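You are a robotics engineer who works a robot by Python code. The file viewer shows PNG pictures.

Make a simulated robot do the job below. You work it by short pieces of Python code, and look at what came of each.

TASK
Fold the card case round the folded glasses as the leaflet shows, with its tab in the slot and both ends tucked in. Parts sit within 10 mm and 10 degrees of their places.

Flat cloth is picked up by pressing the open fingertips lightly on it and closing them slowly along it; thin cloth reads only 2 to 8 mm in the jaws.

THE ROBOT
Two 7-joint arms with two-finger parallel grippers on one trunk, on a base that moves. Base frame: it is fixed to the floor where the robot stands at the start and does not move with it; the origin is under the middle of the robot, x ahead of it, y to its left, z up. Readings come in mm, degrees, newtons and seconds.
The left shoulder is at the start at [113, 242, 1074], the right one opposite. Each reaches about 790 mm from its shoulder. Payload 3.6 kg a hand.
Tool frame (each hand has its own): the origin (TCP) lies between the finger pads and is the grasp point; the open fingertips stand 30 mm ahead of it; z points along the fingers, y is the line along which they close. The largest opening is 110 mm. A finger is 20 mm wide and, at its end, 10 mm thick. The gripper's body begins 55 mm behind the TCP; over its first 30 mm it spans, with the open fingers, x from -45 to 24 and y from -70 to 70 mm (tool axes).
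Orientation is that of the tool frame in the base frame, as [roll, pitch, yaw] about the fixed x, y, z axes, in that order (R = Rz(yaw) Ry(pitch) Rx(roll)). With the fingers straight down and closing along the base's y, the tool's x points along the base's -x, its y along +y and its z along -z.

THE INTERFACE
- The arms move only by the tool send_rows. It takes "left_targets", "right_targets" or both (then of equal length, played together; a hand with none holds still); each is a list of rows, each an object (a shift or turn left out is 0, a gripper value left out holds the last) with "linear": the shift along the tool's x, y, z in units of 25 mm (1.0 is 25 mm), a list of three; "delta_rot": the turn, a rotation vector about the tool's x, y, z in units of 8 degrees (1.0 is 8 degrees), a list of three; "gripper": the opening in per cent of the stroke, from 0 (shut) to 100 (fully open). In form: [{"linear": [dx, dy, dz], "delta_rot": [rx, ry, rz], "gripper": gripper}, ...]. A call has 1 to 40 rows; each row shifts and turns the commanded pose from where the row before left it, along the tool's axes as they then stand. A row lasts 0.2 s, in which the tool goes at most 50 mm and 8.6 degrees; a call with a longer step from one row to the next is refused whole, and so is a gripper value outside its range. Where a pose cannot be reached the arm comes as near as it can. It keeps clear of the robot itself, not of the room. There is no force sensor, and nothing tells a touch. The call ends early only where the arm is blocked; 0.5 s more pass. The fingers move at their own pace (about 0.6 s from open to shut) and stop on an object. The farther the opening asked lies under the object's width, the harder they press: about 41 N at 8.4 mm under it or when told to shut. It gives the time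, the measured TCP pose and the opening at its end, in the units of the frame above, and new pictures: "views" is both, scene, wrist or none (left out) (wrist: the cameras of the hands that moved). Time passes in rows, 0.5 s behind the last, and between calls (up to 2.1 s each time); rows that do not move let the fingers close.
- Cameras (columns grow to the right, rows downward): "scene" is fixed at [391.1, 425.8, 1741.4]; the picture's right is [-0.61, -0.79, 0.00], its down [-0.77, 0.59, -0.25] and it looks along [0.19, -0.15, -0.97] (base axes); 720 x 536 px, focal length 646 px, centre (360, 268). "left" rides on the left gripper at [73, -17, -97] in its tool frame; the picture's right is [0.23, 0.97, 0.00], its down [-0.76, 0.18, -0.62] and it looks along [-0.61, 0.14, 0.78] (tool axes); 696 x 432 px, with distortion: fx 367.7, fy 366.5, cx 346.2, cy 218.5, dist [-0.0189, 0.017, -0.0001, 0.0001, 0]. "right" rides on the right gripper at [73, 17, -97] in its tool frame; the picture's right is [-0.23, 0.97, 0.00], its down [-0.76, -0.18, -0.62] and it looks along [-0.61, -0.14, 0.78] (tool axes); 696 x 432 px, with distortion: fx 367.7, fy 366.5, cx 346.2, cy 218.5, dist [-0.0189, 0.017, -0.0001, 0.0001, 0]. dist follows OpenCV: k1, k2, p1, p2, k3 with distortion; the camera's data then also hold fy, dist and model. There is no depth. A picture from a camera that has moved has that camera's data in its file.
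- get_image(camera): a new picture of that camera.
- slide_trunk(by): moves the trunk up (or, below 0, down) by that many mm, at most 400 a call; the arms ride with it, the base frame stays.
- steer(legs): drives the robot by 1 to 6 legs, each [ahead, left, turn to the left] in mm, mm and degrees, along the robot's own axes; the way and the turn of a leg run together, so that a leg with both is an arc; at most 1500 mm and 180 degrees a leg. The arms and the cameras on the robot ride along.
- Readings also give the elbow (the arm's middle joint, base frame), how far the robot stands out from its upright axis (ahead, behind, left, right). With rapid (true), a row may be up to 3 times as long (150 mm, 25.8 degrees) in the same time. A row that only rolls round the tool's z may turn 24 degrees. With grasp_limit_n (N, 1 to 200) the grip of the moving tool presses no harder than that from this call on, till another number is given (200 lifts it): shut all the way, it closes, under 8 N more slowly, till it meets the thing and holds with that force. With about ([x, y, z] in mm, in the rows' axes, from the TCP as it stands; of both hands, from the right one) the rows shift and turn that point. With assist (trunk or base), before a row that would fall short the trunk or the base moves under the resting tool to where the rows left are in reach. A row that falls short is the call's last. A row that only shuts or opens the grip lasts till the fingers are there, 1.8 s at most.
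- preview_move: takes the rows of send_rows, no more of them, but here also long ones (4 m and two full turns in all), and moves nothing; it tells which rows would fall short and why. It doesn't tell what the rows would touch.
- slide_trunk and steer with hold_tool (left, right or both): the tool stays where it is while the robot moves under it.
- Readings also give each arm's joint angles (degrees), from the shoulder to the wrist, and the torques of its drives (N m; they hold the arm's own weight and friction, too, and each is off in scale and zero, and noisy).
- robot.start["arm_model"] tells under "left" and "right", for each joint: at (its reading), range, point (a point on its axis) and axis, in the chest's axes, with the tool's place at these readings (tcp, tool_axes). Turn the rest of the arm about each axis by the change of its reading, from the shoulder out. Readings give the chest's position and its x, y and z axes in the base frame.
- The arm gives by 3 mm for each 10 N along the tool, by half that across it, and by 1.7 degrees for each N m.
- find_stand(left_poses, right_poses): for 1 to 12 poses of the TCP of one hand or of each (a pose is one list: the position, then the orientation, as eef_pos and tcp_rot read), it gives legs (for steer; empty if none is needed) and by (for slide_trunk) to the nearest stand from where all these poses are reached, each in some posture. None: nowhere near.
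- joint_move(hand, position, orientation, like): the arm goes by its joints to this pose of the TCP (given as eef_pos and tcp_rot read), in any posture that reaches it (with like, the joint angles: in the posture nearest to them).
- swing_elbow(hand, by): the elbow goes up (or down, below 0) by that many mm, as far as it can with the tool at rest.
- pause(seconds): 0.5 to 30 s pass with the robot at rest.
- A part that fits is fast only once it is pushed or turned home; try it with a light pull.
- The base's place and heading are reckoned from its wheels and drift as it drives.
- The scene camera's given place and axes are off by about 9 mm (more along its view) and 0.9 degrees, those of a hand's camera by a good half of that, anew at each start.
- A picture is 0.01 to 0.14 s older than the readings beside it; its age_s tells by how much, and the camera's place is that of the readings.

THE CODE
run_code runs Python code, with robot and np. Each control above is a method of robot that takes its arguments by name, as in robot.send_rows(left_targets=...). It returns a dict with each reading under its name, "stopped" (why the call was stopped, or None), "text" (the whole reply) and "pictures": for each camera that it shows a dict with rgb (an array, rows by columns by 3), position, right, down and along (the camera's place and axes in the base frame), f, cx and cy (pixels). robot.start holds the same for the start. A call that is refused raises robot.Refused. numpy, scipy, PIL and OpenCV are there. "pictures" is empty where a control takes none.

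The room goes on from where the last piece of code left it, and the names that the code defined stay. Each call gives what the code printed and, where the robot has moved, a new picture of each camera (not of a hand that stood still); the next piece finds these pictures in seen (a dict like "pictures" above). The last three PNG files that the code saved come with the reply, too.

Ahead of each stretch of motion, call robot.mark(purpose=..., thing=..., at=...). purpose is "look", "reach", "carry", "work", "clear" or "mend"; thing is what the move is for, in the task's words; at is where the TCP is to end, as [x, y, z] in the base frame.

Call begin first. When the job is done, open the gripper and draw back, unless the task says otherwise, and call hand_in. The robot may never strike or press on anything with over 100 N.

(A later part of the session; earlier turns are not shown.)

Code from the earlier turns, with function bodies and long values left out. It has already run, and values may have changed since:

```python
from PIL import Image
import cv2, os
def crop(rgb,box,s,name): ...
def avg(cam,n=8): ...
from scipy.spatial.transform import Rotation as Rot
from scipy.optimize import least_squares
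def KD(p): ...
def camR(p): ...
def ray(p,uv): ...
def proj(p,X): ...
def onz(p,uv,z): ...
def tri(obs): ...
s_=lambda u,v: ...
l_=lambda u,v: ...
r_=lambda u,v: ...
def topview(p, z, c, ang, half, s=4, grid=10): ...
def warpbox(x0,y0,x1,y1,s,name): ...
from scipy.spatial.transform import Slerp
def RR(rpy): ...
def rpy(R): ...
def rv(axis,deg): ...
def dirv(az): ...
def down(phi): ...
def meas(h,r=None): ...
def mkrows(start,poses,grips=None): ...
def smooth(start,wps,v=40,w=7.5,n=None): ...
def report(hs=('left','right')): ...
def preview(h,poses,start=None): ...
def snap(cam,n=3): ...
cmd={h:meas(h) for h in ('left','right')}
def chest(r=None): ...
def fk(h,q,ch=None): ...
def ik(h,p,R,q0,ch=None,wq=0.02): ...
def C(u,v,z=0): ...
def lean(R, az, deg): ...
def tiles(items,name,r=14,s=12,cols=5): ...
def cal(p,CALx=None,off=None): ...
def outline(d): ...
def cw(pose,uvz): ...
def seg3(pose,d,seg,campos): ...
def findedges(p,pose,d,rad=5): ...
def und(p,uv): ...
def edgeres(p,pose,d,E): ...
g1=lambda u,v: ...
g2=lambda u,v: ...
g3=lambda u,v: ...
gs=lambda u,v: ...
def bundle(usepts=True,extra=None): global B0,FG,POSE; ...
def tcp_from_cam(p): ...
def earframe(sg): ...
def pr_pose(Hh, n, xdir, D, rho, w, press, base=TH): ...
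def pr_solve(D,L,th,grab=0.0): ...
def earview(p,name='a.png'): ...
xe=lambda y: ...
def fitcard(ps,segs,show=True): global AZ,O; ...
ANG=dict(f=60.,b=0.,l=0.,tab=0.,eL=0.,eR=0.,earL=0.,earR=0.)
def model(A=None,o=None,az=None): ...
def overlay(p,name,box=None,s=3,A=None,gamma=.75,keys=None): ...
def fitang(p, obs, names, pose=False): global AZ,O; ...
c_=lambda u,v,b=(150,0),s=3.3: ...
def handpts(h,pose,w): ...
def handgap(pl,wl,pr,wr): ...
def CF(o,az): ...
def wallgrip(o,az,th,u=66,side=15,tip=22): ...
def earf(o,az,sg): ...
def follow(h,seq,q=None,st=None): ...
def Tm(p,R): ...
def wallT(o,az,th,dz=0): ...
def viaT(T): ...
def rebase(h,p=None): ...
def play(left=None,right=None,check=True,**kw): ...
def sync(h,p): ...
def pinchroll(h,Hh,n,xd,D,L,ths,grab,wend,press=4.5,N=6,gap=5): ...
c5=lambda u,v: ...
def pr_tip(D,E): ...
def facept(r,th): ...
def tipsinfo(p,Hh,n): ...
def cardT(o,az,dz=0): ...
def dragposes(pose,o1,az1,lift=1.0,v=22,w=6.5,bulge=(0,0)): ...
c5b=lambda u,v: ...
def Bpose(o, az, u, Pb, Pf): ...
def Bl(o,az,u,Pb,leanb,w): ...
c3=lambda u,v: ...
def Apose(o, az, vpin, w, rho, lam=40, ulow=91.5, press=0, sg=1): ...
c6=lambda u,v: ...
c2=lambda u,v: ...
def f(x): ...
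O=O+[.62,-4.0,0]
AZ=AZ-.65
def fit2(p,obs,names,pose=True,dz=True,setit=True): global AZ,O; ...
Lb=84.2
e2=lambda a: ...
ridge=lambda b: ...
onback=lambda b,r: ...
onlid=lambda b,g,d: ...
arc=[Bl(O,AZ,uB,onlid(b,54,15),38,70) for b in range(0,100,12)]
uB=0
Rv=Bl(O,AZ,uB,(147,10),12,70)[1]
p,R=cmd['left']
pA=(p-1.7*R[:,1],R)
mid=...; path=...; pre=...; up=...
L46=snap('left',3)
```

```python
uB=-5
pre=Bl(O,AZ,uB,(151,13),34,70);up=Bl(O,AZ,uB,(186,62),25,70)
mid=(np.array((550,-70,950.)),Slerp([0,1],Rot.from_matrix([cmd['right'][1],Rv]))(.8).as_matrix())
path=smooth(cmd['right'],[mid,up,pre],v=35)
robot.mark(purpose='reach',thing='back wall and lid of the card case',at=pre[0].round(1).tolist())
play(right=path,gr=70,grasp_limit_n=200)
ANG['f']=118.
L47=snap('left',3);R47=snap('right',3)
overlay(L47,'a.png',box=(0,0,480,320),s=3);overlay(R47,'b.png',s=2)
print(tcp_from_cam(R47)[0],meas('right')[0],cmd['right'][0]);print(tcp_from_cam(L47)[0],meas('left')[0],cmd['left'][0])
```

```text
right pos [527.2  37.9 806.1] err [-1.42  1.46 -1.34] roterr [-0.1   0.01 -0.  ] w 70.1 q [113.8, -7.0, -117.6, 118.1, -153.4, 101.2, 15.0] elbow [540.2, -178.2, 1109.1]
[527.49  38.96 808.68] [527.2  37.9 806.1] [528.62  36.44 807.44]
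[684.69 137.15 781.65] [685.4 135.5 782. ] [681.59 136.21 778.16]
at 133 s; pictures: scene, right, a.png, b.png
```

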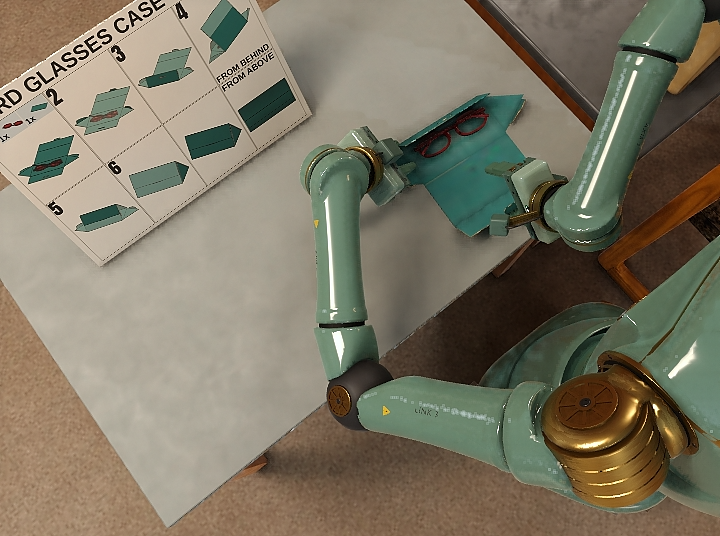

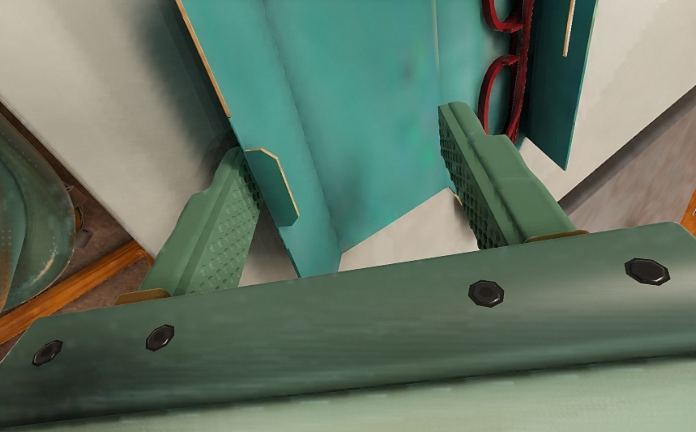

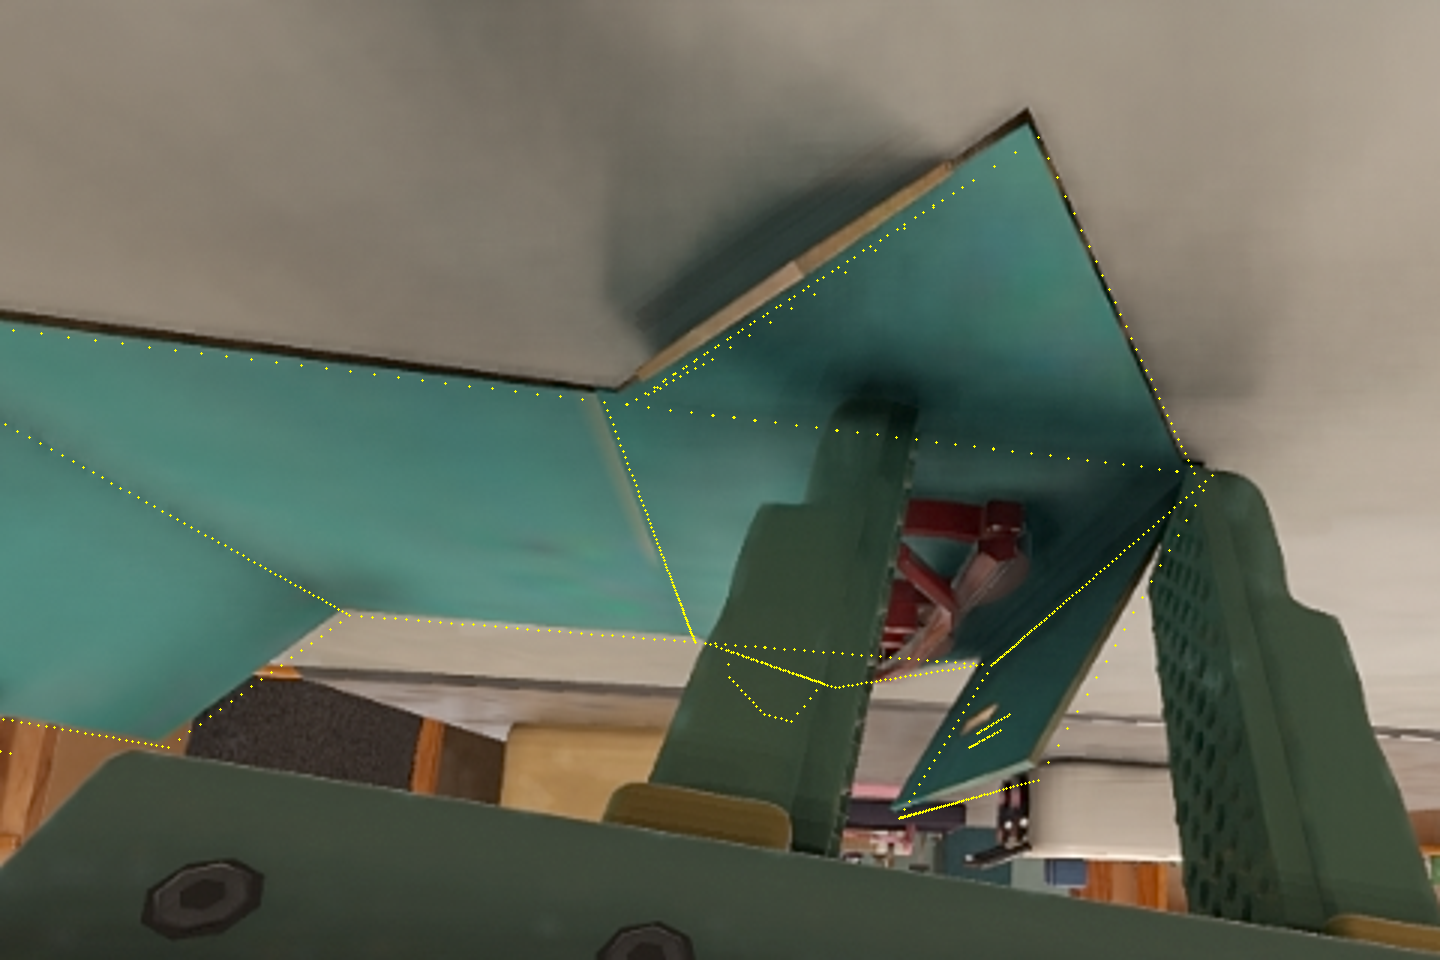

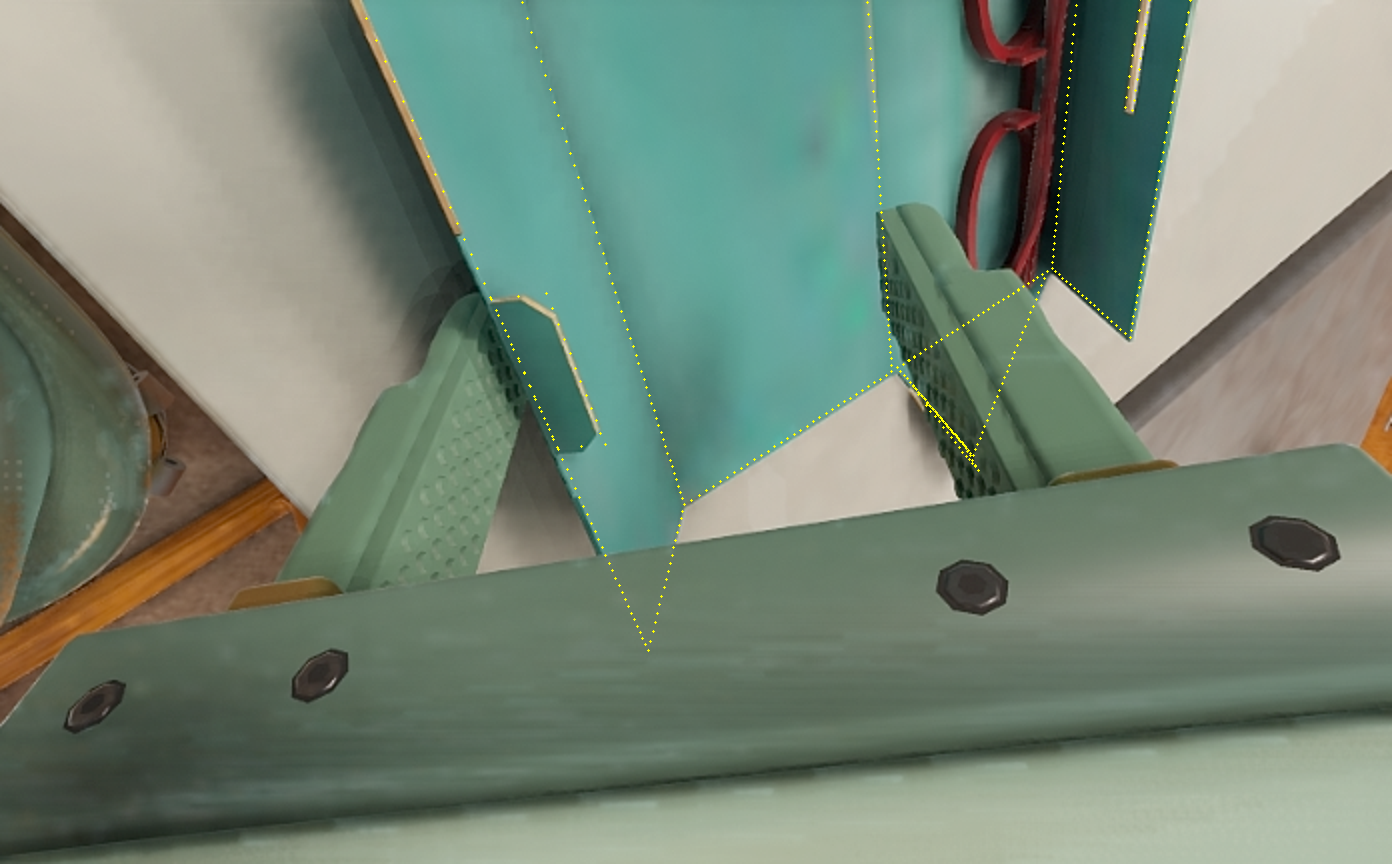

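```python
sync('right',R47)
w0=[Bl(O,AZ,uB,(140,11.5),35,70)]+[Bl(O,AZ,uB,onlid(b,54,14),35,70) for b in (2,12,25,40,55,70,85)]
p1=smooth(cmd['right'],w0,v=14)
p2=smooth(p1[-1],[Bl(O,AZ,uB,onlid(b,52,14),35,70) for b in (70,55,40,25)],v=20)
print(len(p1),len(p2))
robot.mark(purpose='work',thing='back wall of the card case',at=p2[-1][0].round(1).tolist())
play(right=p1+p2)
ANG['b']=33.
L48=snap('left',3);R48=snap('right',3)
overlay(L48,'a.png',box=(0,0,480,320),s=3);overlay(R48,'b.png',s=2)
```

```text
14 7
right pos [556.6  32.4 846. ] err [-1.15 -2.31  1.66] roterr [-0.29  0.12 -0.1 ] w 70.1 q [119.0, -2.7, -114.5, 117.6, -148.6, 98.8, 9.7] elbow [537.5, -199.7, 1137.7]
at 137 s; pictures: scene, right, a.png, b.png
```

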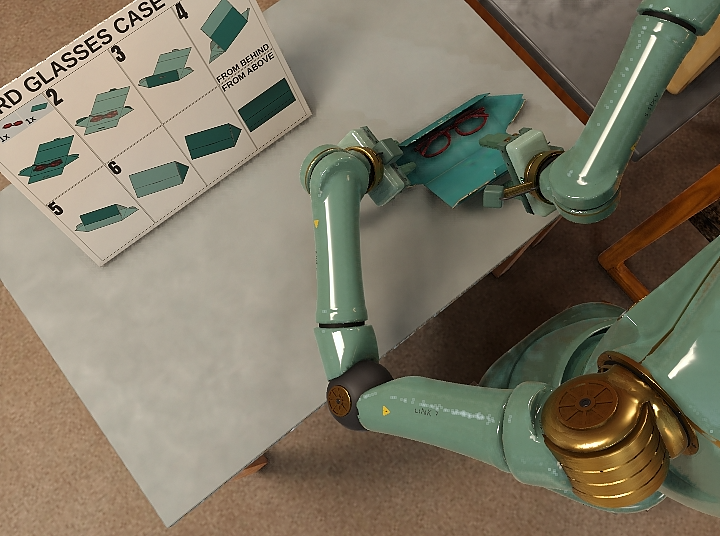

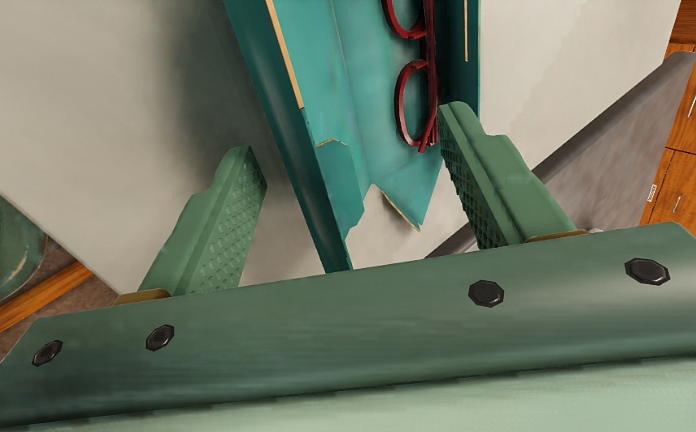

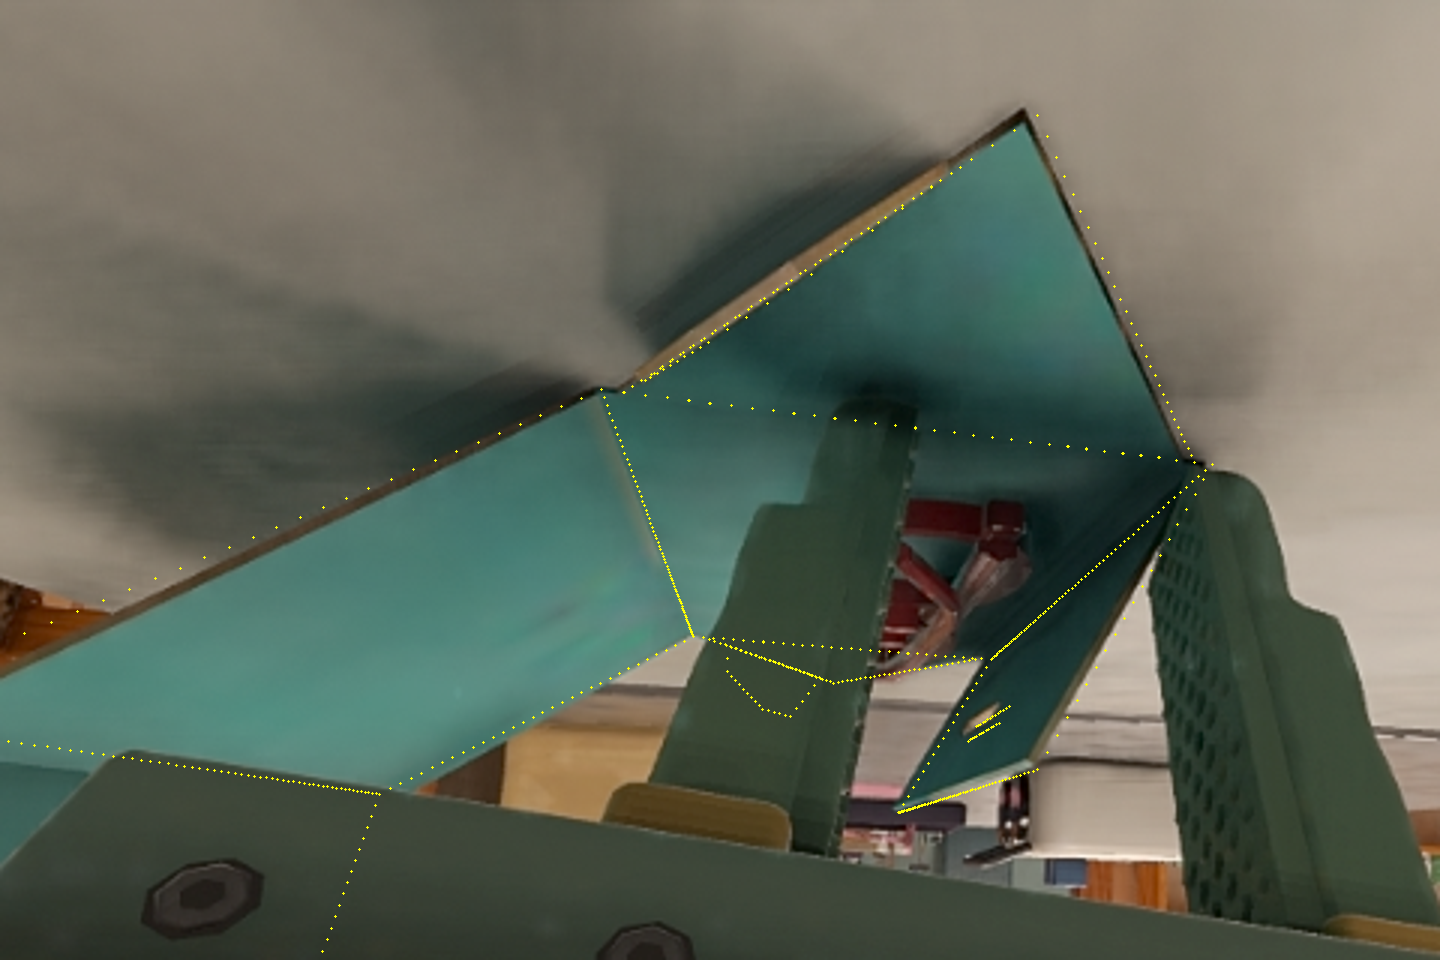

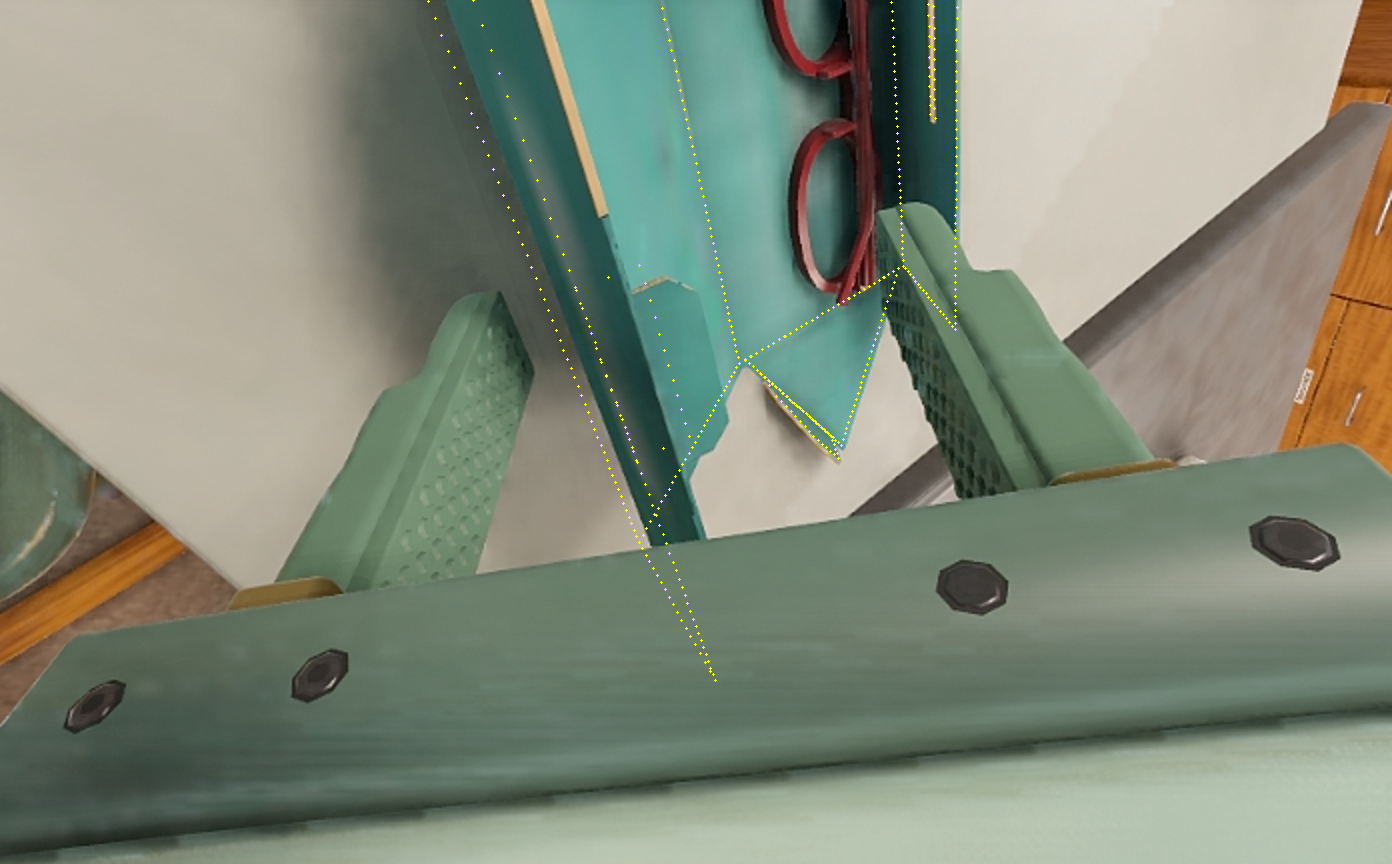

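```python
from scipy.optimize import brentq
sync('right',R48)
rB,dB=58.,29.
def Bq(b,g): return Bpose(O,AZ,uB,onback(b,rB),onlid(b,g,dB))
def tipb(b): return ridge(b)-(Lb-rB)*e2(55)+.6*e2(-35) if b<55 else onback(b,rB)
w0=[Bl(O,AZ,uB,tipb(36.5)+4*e2(-35),35,82)]+[Bl(O,AZ,uB,tipb(b),35,82) for b in (42,55,70,85,100,112,120)]
p1=smooth(cmd['right'],w0,v=11)
g=[82]+[None]*(len(p1)-1)
wc=[75,68,61,54.5];p2=[Bl(O,AZ,uB,tipb(120),35,w) for w in wc]
print([(gg,round(Bq(120,gg)[1],1)) for gg in (48,60,80,95,105,120)])
wl=[50.6,47.3,44,40.7,37.4];gs=[brentq(lambda x:Bq(120,x)[1]-w,30,130) for w in wl];print(np.round(gs,1))
p3=[Bq(120,x)[0] for x in gs]
path=p1+p2+p3;rows=mkrows(cmd['right'],path);print(len(path),[round(np.linalg.norm(r['delta_rot'])*8,1) for r in rows[-9:]])
```

```text
[(48, np.float64(50.9)), (60, np.float64(48.4)), (80, np.float64(43.1)), (95, np.float64(38.2)), (105, np.float64(34.6)), (120, np.float64(28.7))]
[49.7 64.7 76.9 87.7 97.4]
24 [np.float64(0.0), np.float64(0.0), np.float64(0.0), np.float64(0.0), np.float64(1.2), np.float64(8.0), np.float64(6.6), np.float64(5.8), np.float64(5.4)]
at 137 s; pictures: none, as the robot has not moved
```

```python
path=p1+p2+p3+[p3[-1]];g=[82]+[None]*len(p1)+wc+wl
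robot.mark(purpose='work',thing='back wall and lid of the card case',at=path[-1][0].round(1).tolist())
play(right=path,gr=g)
ANG.update(b=120.,l=97.4)
L49=snap('left',3);R49=snap('right',3)
overlay(L49,'a.png',box=(200,100,480,320),s=5);overlay(R49,'b.png',s=2)
```

```text
right pos [670.5  27.8 833.6] err [ 1.59 -0.32  0.14] roterr [ 0.01  0.09 -0.1 ] w 37.7 q [110.4, 3.4, -107.3, 80.8, -115.2, 86.6, -33.8] elbow [546.9, -232.9, 1095.5]
at 143 s; pictures: scene, right, a.png, b.png
```

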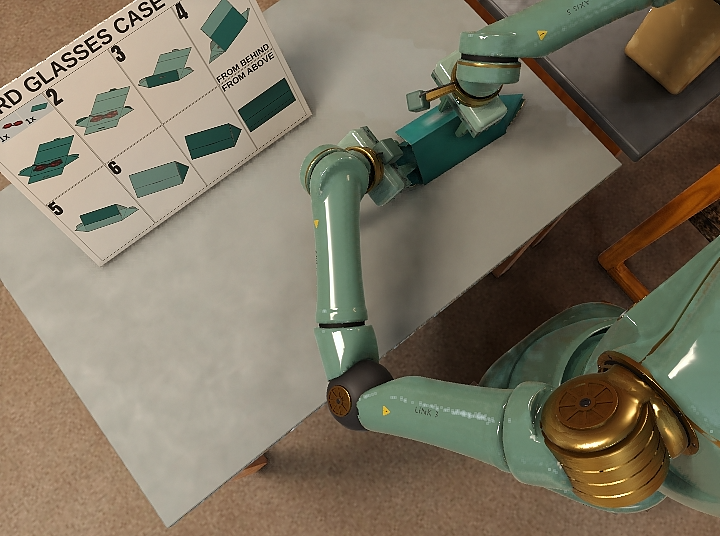

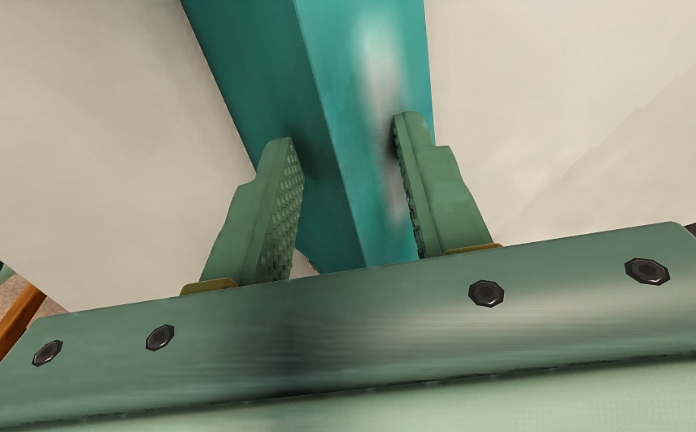

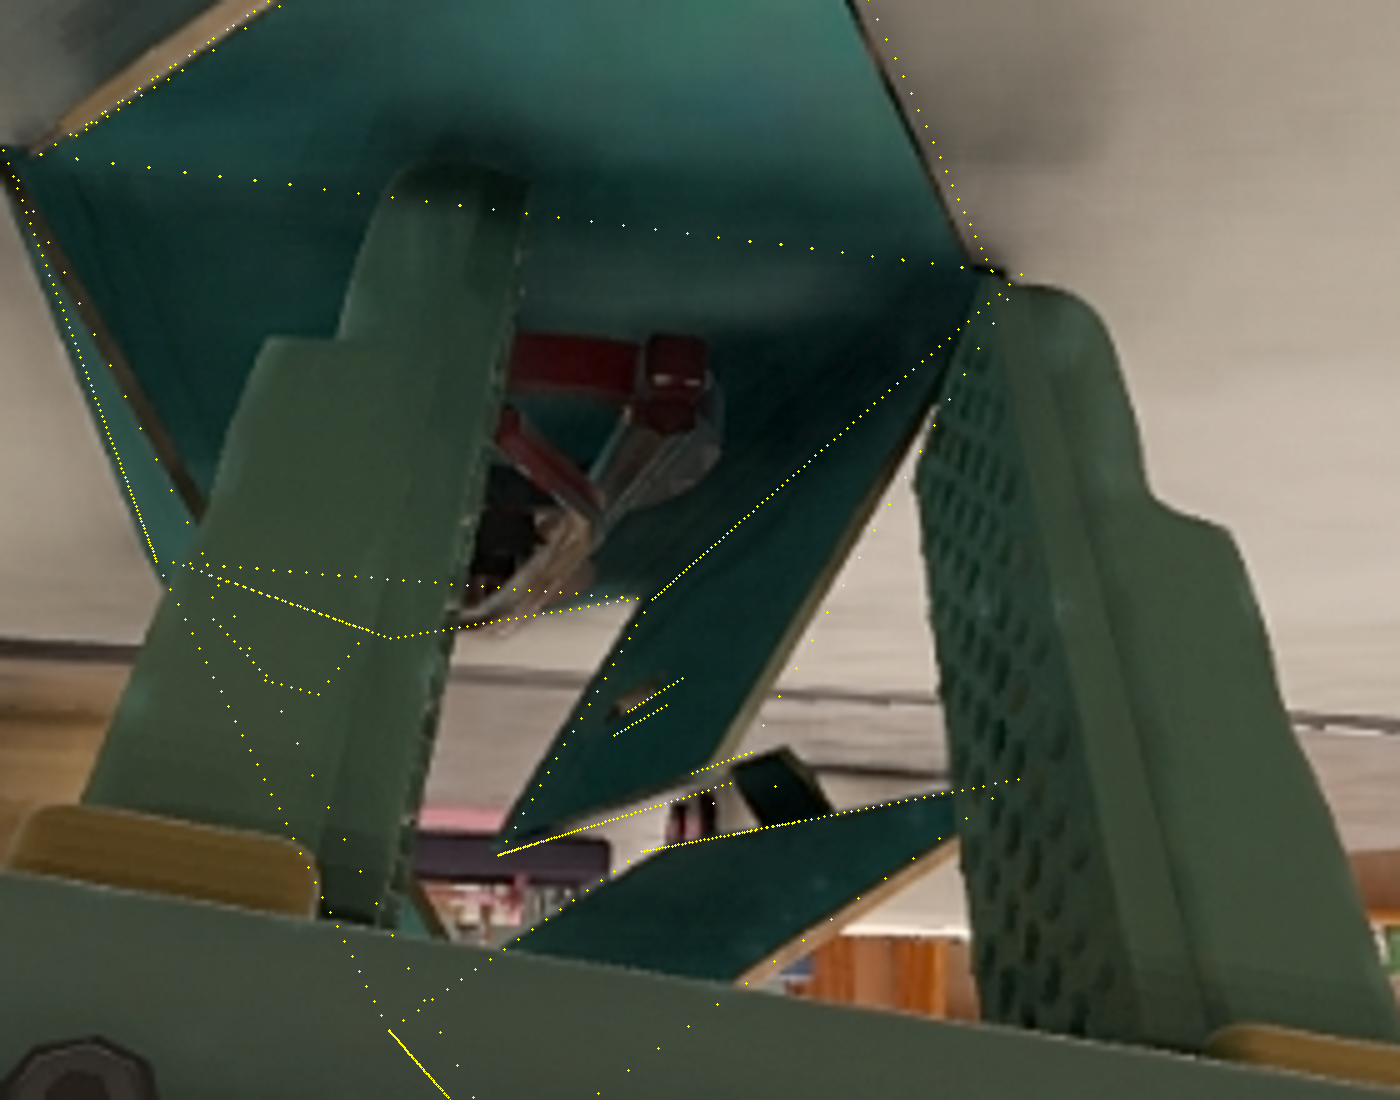

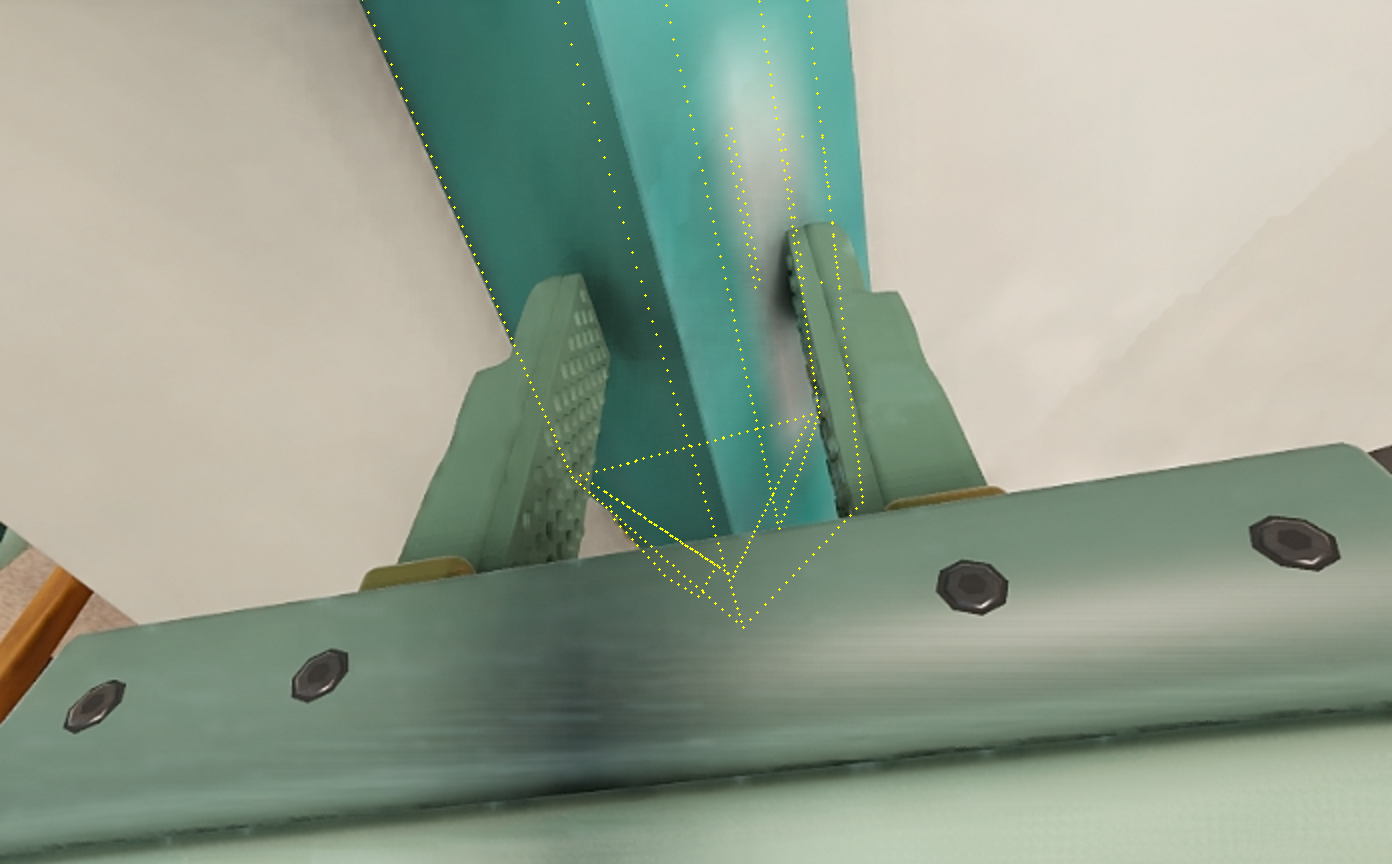

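```python
L50=snap('left',8)
def big(p,box,s,name,g=.5):
    Image.fromarray((255*(p['rgb']/255.)**g).astype(np.uint8)).crop(box).resize(((box[2]-box[0])*s,(box[3]-box[1])*s),Image.BICUBIC).save(name)
big(L50,(270,215,400,305),11,'a.png');big(L50,(180,110,420,290),6,'b.png',.55)
big(L47,(270,215,400,305),11,'c.png')
```

```text
at 143 s; pictures: a.png, b.png, c.png
```

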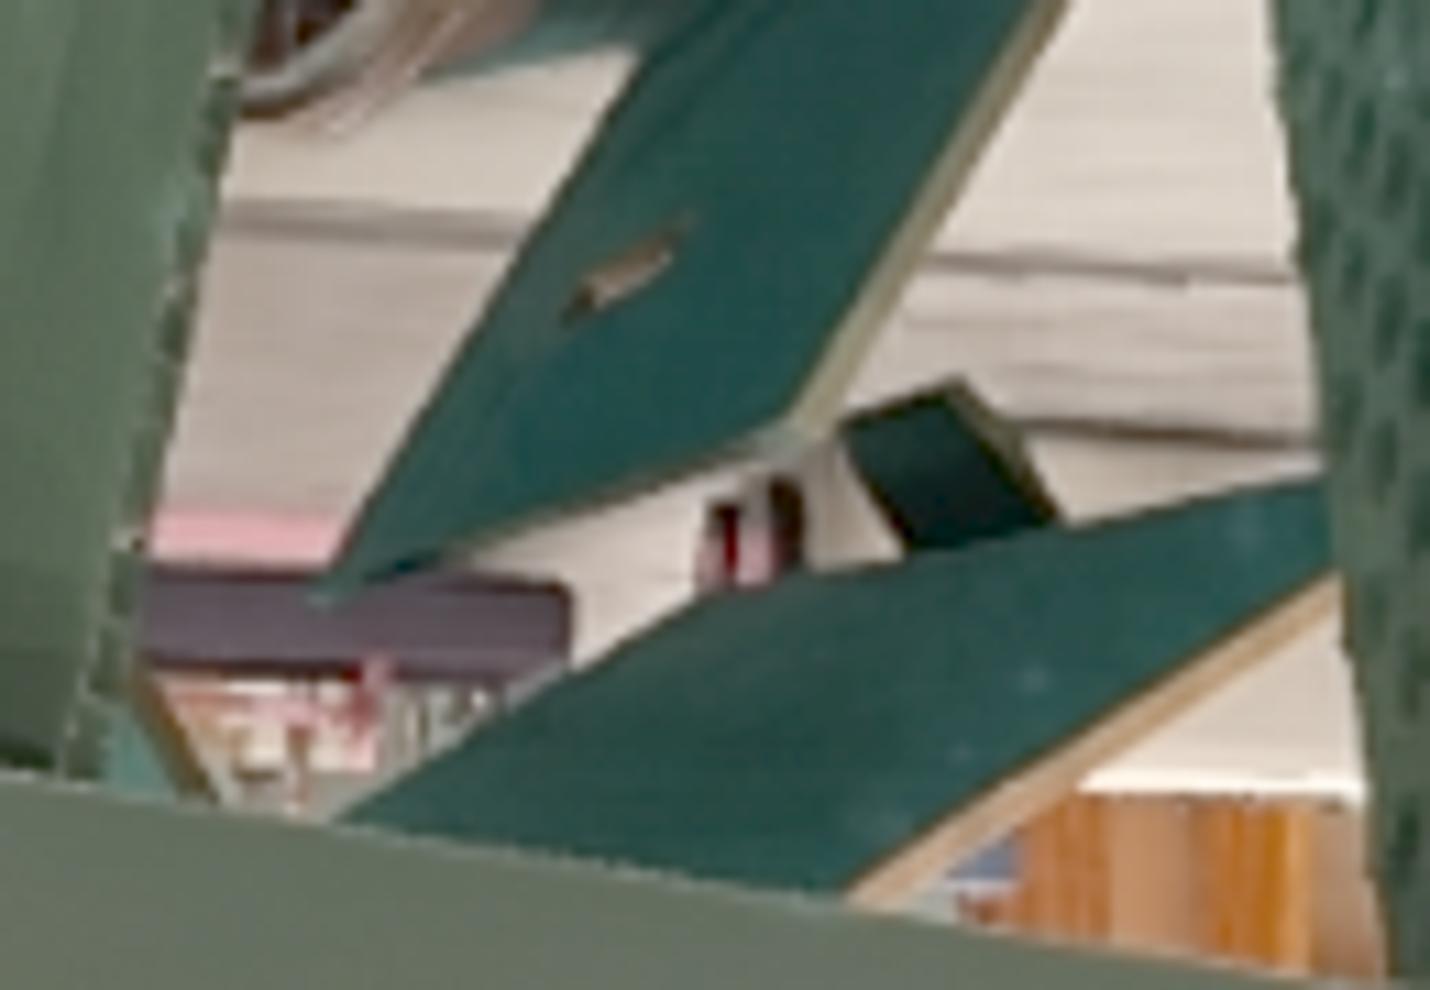

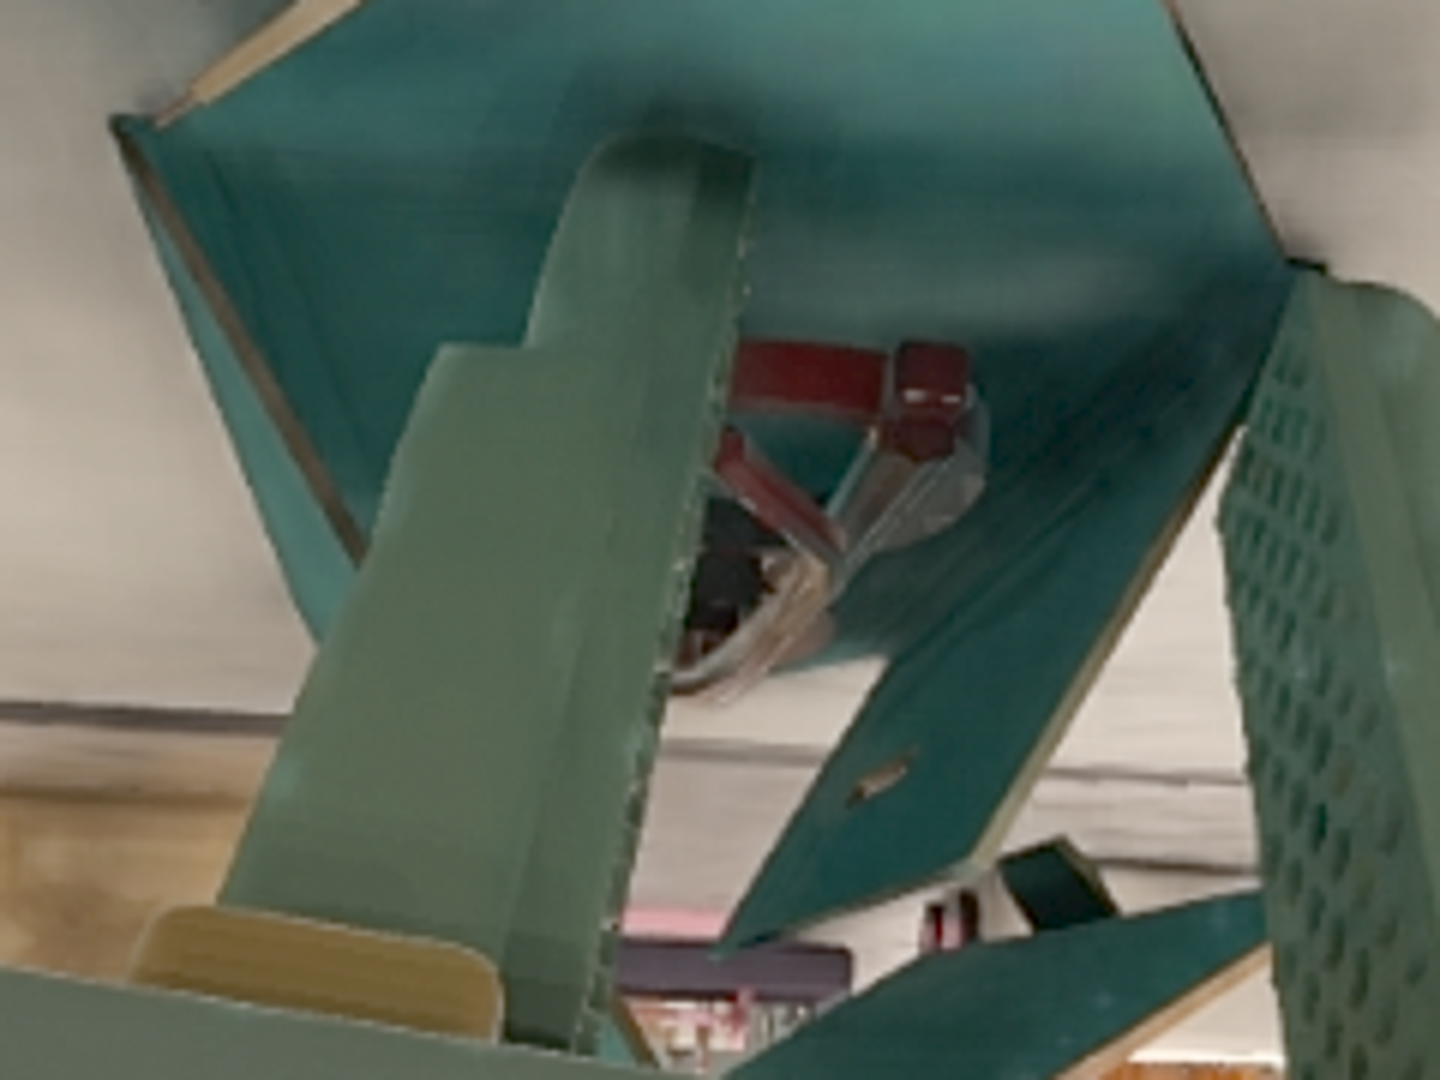

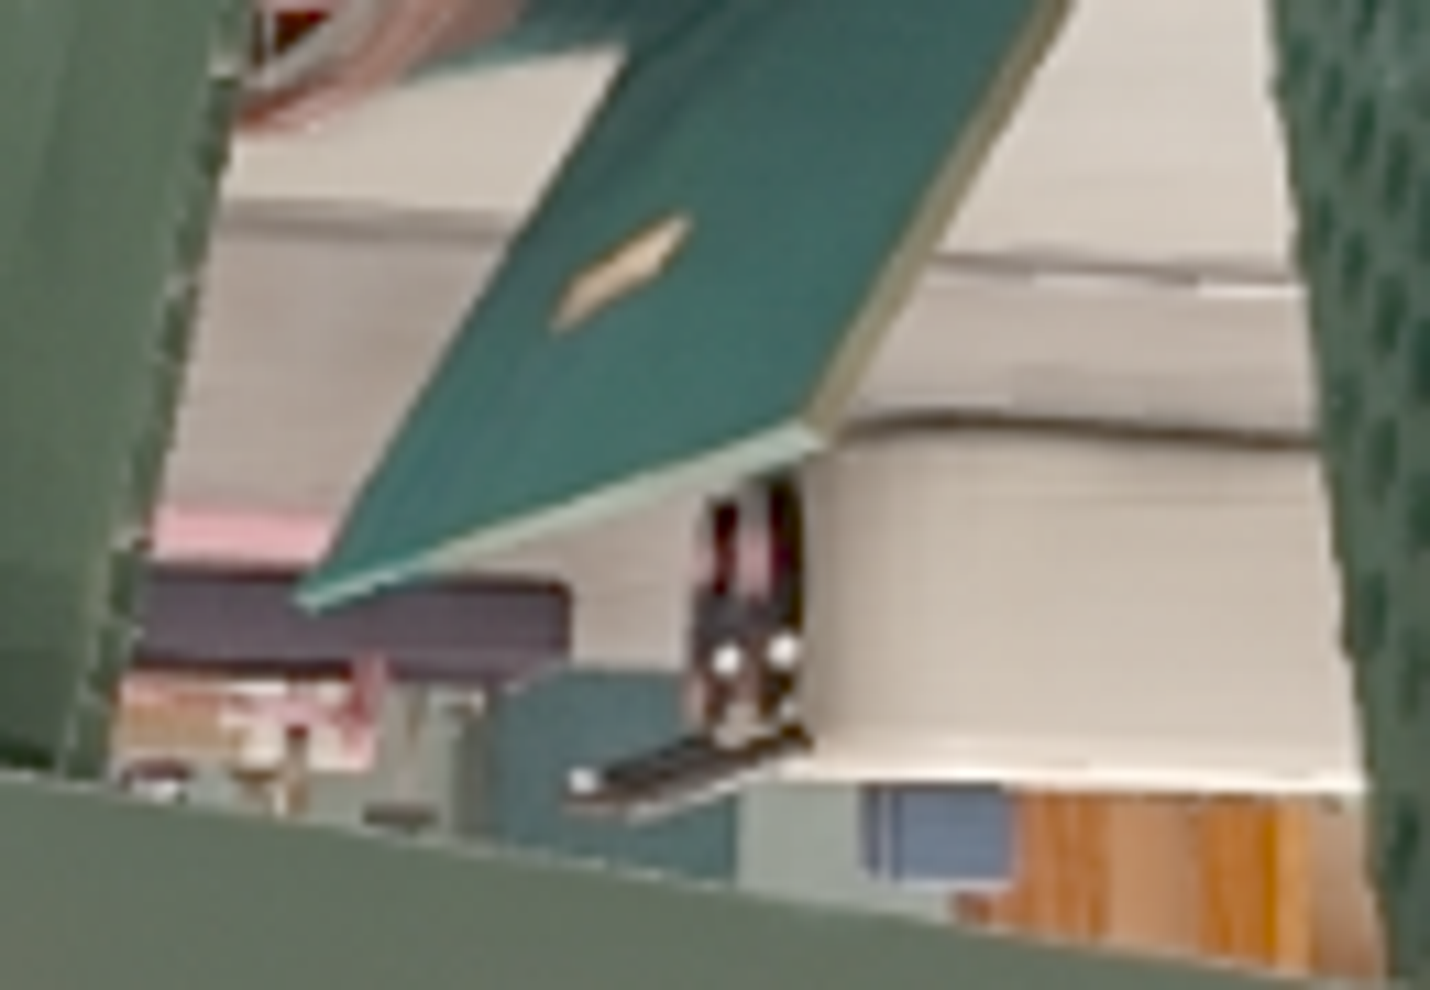

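```python
ca=lambda u,v:c_(u,v,(270,215),11);cb=lambda u,v:c_(u,v,(180,110),6)
def sect(A):
    hf=np.array([-40.7,.6]);hb=np.array([40.7,.6]);r=hb+84.2*e2(A['b']);l=r+49.6*e2(A['b']+A['l'])
    return dict(hf=hf,hb=hb,ft=hf+50.3*e2(180-A['f']),sl=hf+32.75*e2(180-A['f']),r=r,l=l,t=l+A.get('Lt',9.7)*e2(A['b']+A['l']+A['tab']),c=np.array([0,.6]),tf=np.array([-38,.6]),tb=np.array([38,.6]))
def fit3(p,pts,lines,names,x0=None,pose=True,P0=np.zeros(6)):
    n=len(names);q=cal(p)
    def W(S,d,k,u):
        X=C(u,*S[k]);return C(0,0,0)+Rot.from_rotvec(np.radians(d[3:])).apply(X-C(0,0,0))+d[:3]
    def f(x):
        S=sect({'Lt':9.7,**ANG,**dict(zip(names,x[:n]))});d=x[n:] if pose else P0;r=[]
        for k,u,uv in pts:r+=list(proj(q,W(S,d,k,u))[0]-uv)
        for (k1,u1),(k2,u2),uvs in lines:
            a=proj(q,W(S,d,k1,u1))[0];b=proj(q,W(S,d,k2,u2))[0];t=(b-a)/np.linalg.norm(b-a)
            r+=[t[0]*(uv-a)[1]-t[1]*(uv-a)[0] for uv in uvs]
        return np.r_[r,(d-P0)*[.1,.1,.2,.5,.5,.1]] if pose else np.array(r)
    s=least_squares(f,np.r_[[{'Lt':9.7,**ANG}[k] for k in names],P0 if pose else []])
    sd=np.sqrt(np.diag(np.linalg.inv(s.jac.T@s.jac)))*.5
    print(dict(zip(names,s.x[:n].round(1).tolist())),'sd',sd[:n].round(2),'pose',s.x[n:].round(2),'\nres',s.fun.round(1));return dict(zip(names,s.x[:n])),s.x[n:]
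a=82.5
pts=[('ft',-a,ca(325,595)),('ft',a,ca(803,432)),('hf',-a,ca(640,48)),('sl',0,ca(627,272)),('l',-a,ca(698,602)),('hb',a,cb(119,122)),('hf',a,cb(1322,270)),('tf',a,cb(1285,263)),('tb',a,cb(160,122)),('c',a+65.3,c_(1024,114,(0,0),3))]
lines=[(('hf',a),('ft',a),[ca(1050,0),cb(1235,440)]),(('r',-a),('l',-a),[ca(340,822)]),(('l',-a),('l',a),[ca(1320,478)]),(('r',a),('l',a),[ca(1335,590),ca(880,905)]),
 (('t',-12),('t',12),[ca(838,428),ca(955,378)]),(('hb',-a),('r',-a),[ca(150,680),ca(208,800)]),(('hb',a),('r',a),[cb(360,560),cb(240,350)])]
pts.append(('t',12,ca(958,384)))
A1,P1=fit3(L50,pts,lines,['f','b','l','tab','Lt'])
def hit(A):
    # where the tab's tip meets the wall's outer face as the lid goes on
    for g in np.arange(A['l']-10,135,.1):
        S=sect({**A,'l':g});d=S['t']-S['hf'];t=e2(180-A['f']);nrm=e2(270-A['f'])
        if d@nrm<.6: return round(g,1),round(d@t-32.75,2)
for b in (A1['b'],119,120,121,122,123): print(round(b,1),hit({**A1,'b':b}))
```

```text
{'f': 118.3, 'b': 126.1, 'l': 87.5, 'tab': 116.0, 'Lt': 11.0} sd [0.22 0.2  0.38 1.76 0.32] pose [-0.54 -0.73 -1.12  0.49  0.03  0.39] 
res [-0.  -0.5 -0.7  0.9  2.4 -1.4  1.   0.2  6.  -3.6 -1.6 -0.5  1.1 -1.   1.3 -0.6 -0.9  0.4 -2.4  2.1 -0.  -0.1  0.3 -1.3 -0.1  1.7 -1.7 -0.2  0.5 -0.5 -7.8
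 -6.3  4.6  2.5 -0.1 -0.1 -0.2  0.2  0.   0. ]
126.1 (np.float64(107.8), np.float64(-3.46))
119 (np.float64(108.6), np.float64(5.49))
120 (np.float64(108.6), np.float64(4.23))
121 (np.float64(108.5), np.float64(2.97))
122 (np.float64(108.4), np.float64(1.7))
123 (np.float64(108.3), np.float64(0.44))
at 143 s; pictures: none, as the robot has not moved
```

```python
lines=lines[:5]+[(('hb',a),('r',a),[cb(360,560),cb(240,350),ca(150,680),ca(208,800)])]
A1,P1=fit3(L50,pts,lines,['f','b','l','tab','Lt'])
for b in (A1['b'],119,120,121,122,123): print(round(b,1),hit({**A1,'b':b}))
def ov3(p,A,P,box,s,name,g=.55):
    q=cal(p);S=sect({'Lt':9.7,**ANG,**A})
    W=lambda k,u:C(0,0,0)+Rot.from_rotvec(np.radians(P[3:])).apply(C(u,*S[k])-C(0,0,0))+P[:3]
    im=np.array(Image.fromarray((255*(p['rgb']/255.)**g).astype(np.uint8)).crop(box).resize(((box[2]-box[0])*s,(box[3]-box[1])*s),Image.BICUBIC))
    E=[((k,-a),(k,a)) for k in ('hf','hb','ft','r','l')]+[((k1,u),(k2,u)) for u in(-a,a) for k1,k2 in (('hf','ft'),('hb','r'),('r','l'),('hf','hb'))]+[(('sl',-17.5),('sl',17.5)),(('t',-12),('t',12)),(('l',15.7),('t',15.7)),(('l',-15.7),('t',-15.7))]
    for e0,e1 in E:
        X0,X1=W(*e0),W(*e1)
        for u in (proj(q,np.linspace(X0,X1,int(np.linalg.norm(X1-X0)/2)+2))-box[:2]+.5)*s: cv2.circle(im,(int(u[0]),int(u[1])),1,(255,255,0),-1)
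    Image.fromarray(im).save(name)
ov3(L50,A1,P1,(180,110,420,310),6,'a.png')
```

```text
{'f': 118.2, 'b': 123.0, 'l': 91.3, 'tab': 87.8, 'Lt': 9.3} sd [0.23 0.14 0.29 2.17 0.25] pose [-1.04 -1.31 -0.68  0.    0.22 -0.04] 
res [-1.2  0.9  0.   0.3  0.9 -0.2  0.3  0.9 -0.1 -0.2 -1.  -0.5  0.7 -1.1  0.9 -0.7 -0.3  0.4 -0.   1.1 -0.  -0.1  0.3 -1.5 -0.4 -0.2 -0.1  0.5  0.4 -0.5  0.8
  0.8 -0.7  0.2 -0.1 -0.1 -0.1  0.   0.1 -0. ]
123.0 (np.float64(109.9), np.float64(-4.52))
119 (np.float64(110.5), np.float64(0.53))
120 (np.float64(110.4), np.float64(-0.73))
121 (np.float64(110.3), np.float64(-1.99))
122 (np.float64(110.1), np.float64(-3.25))
123 (np.float64(109.9), np.float64(-4.52))
at 143 s; pictures: a.png
```

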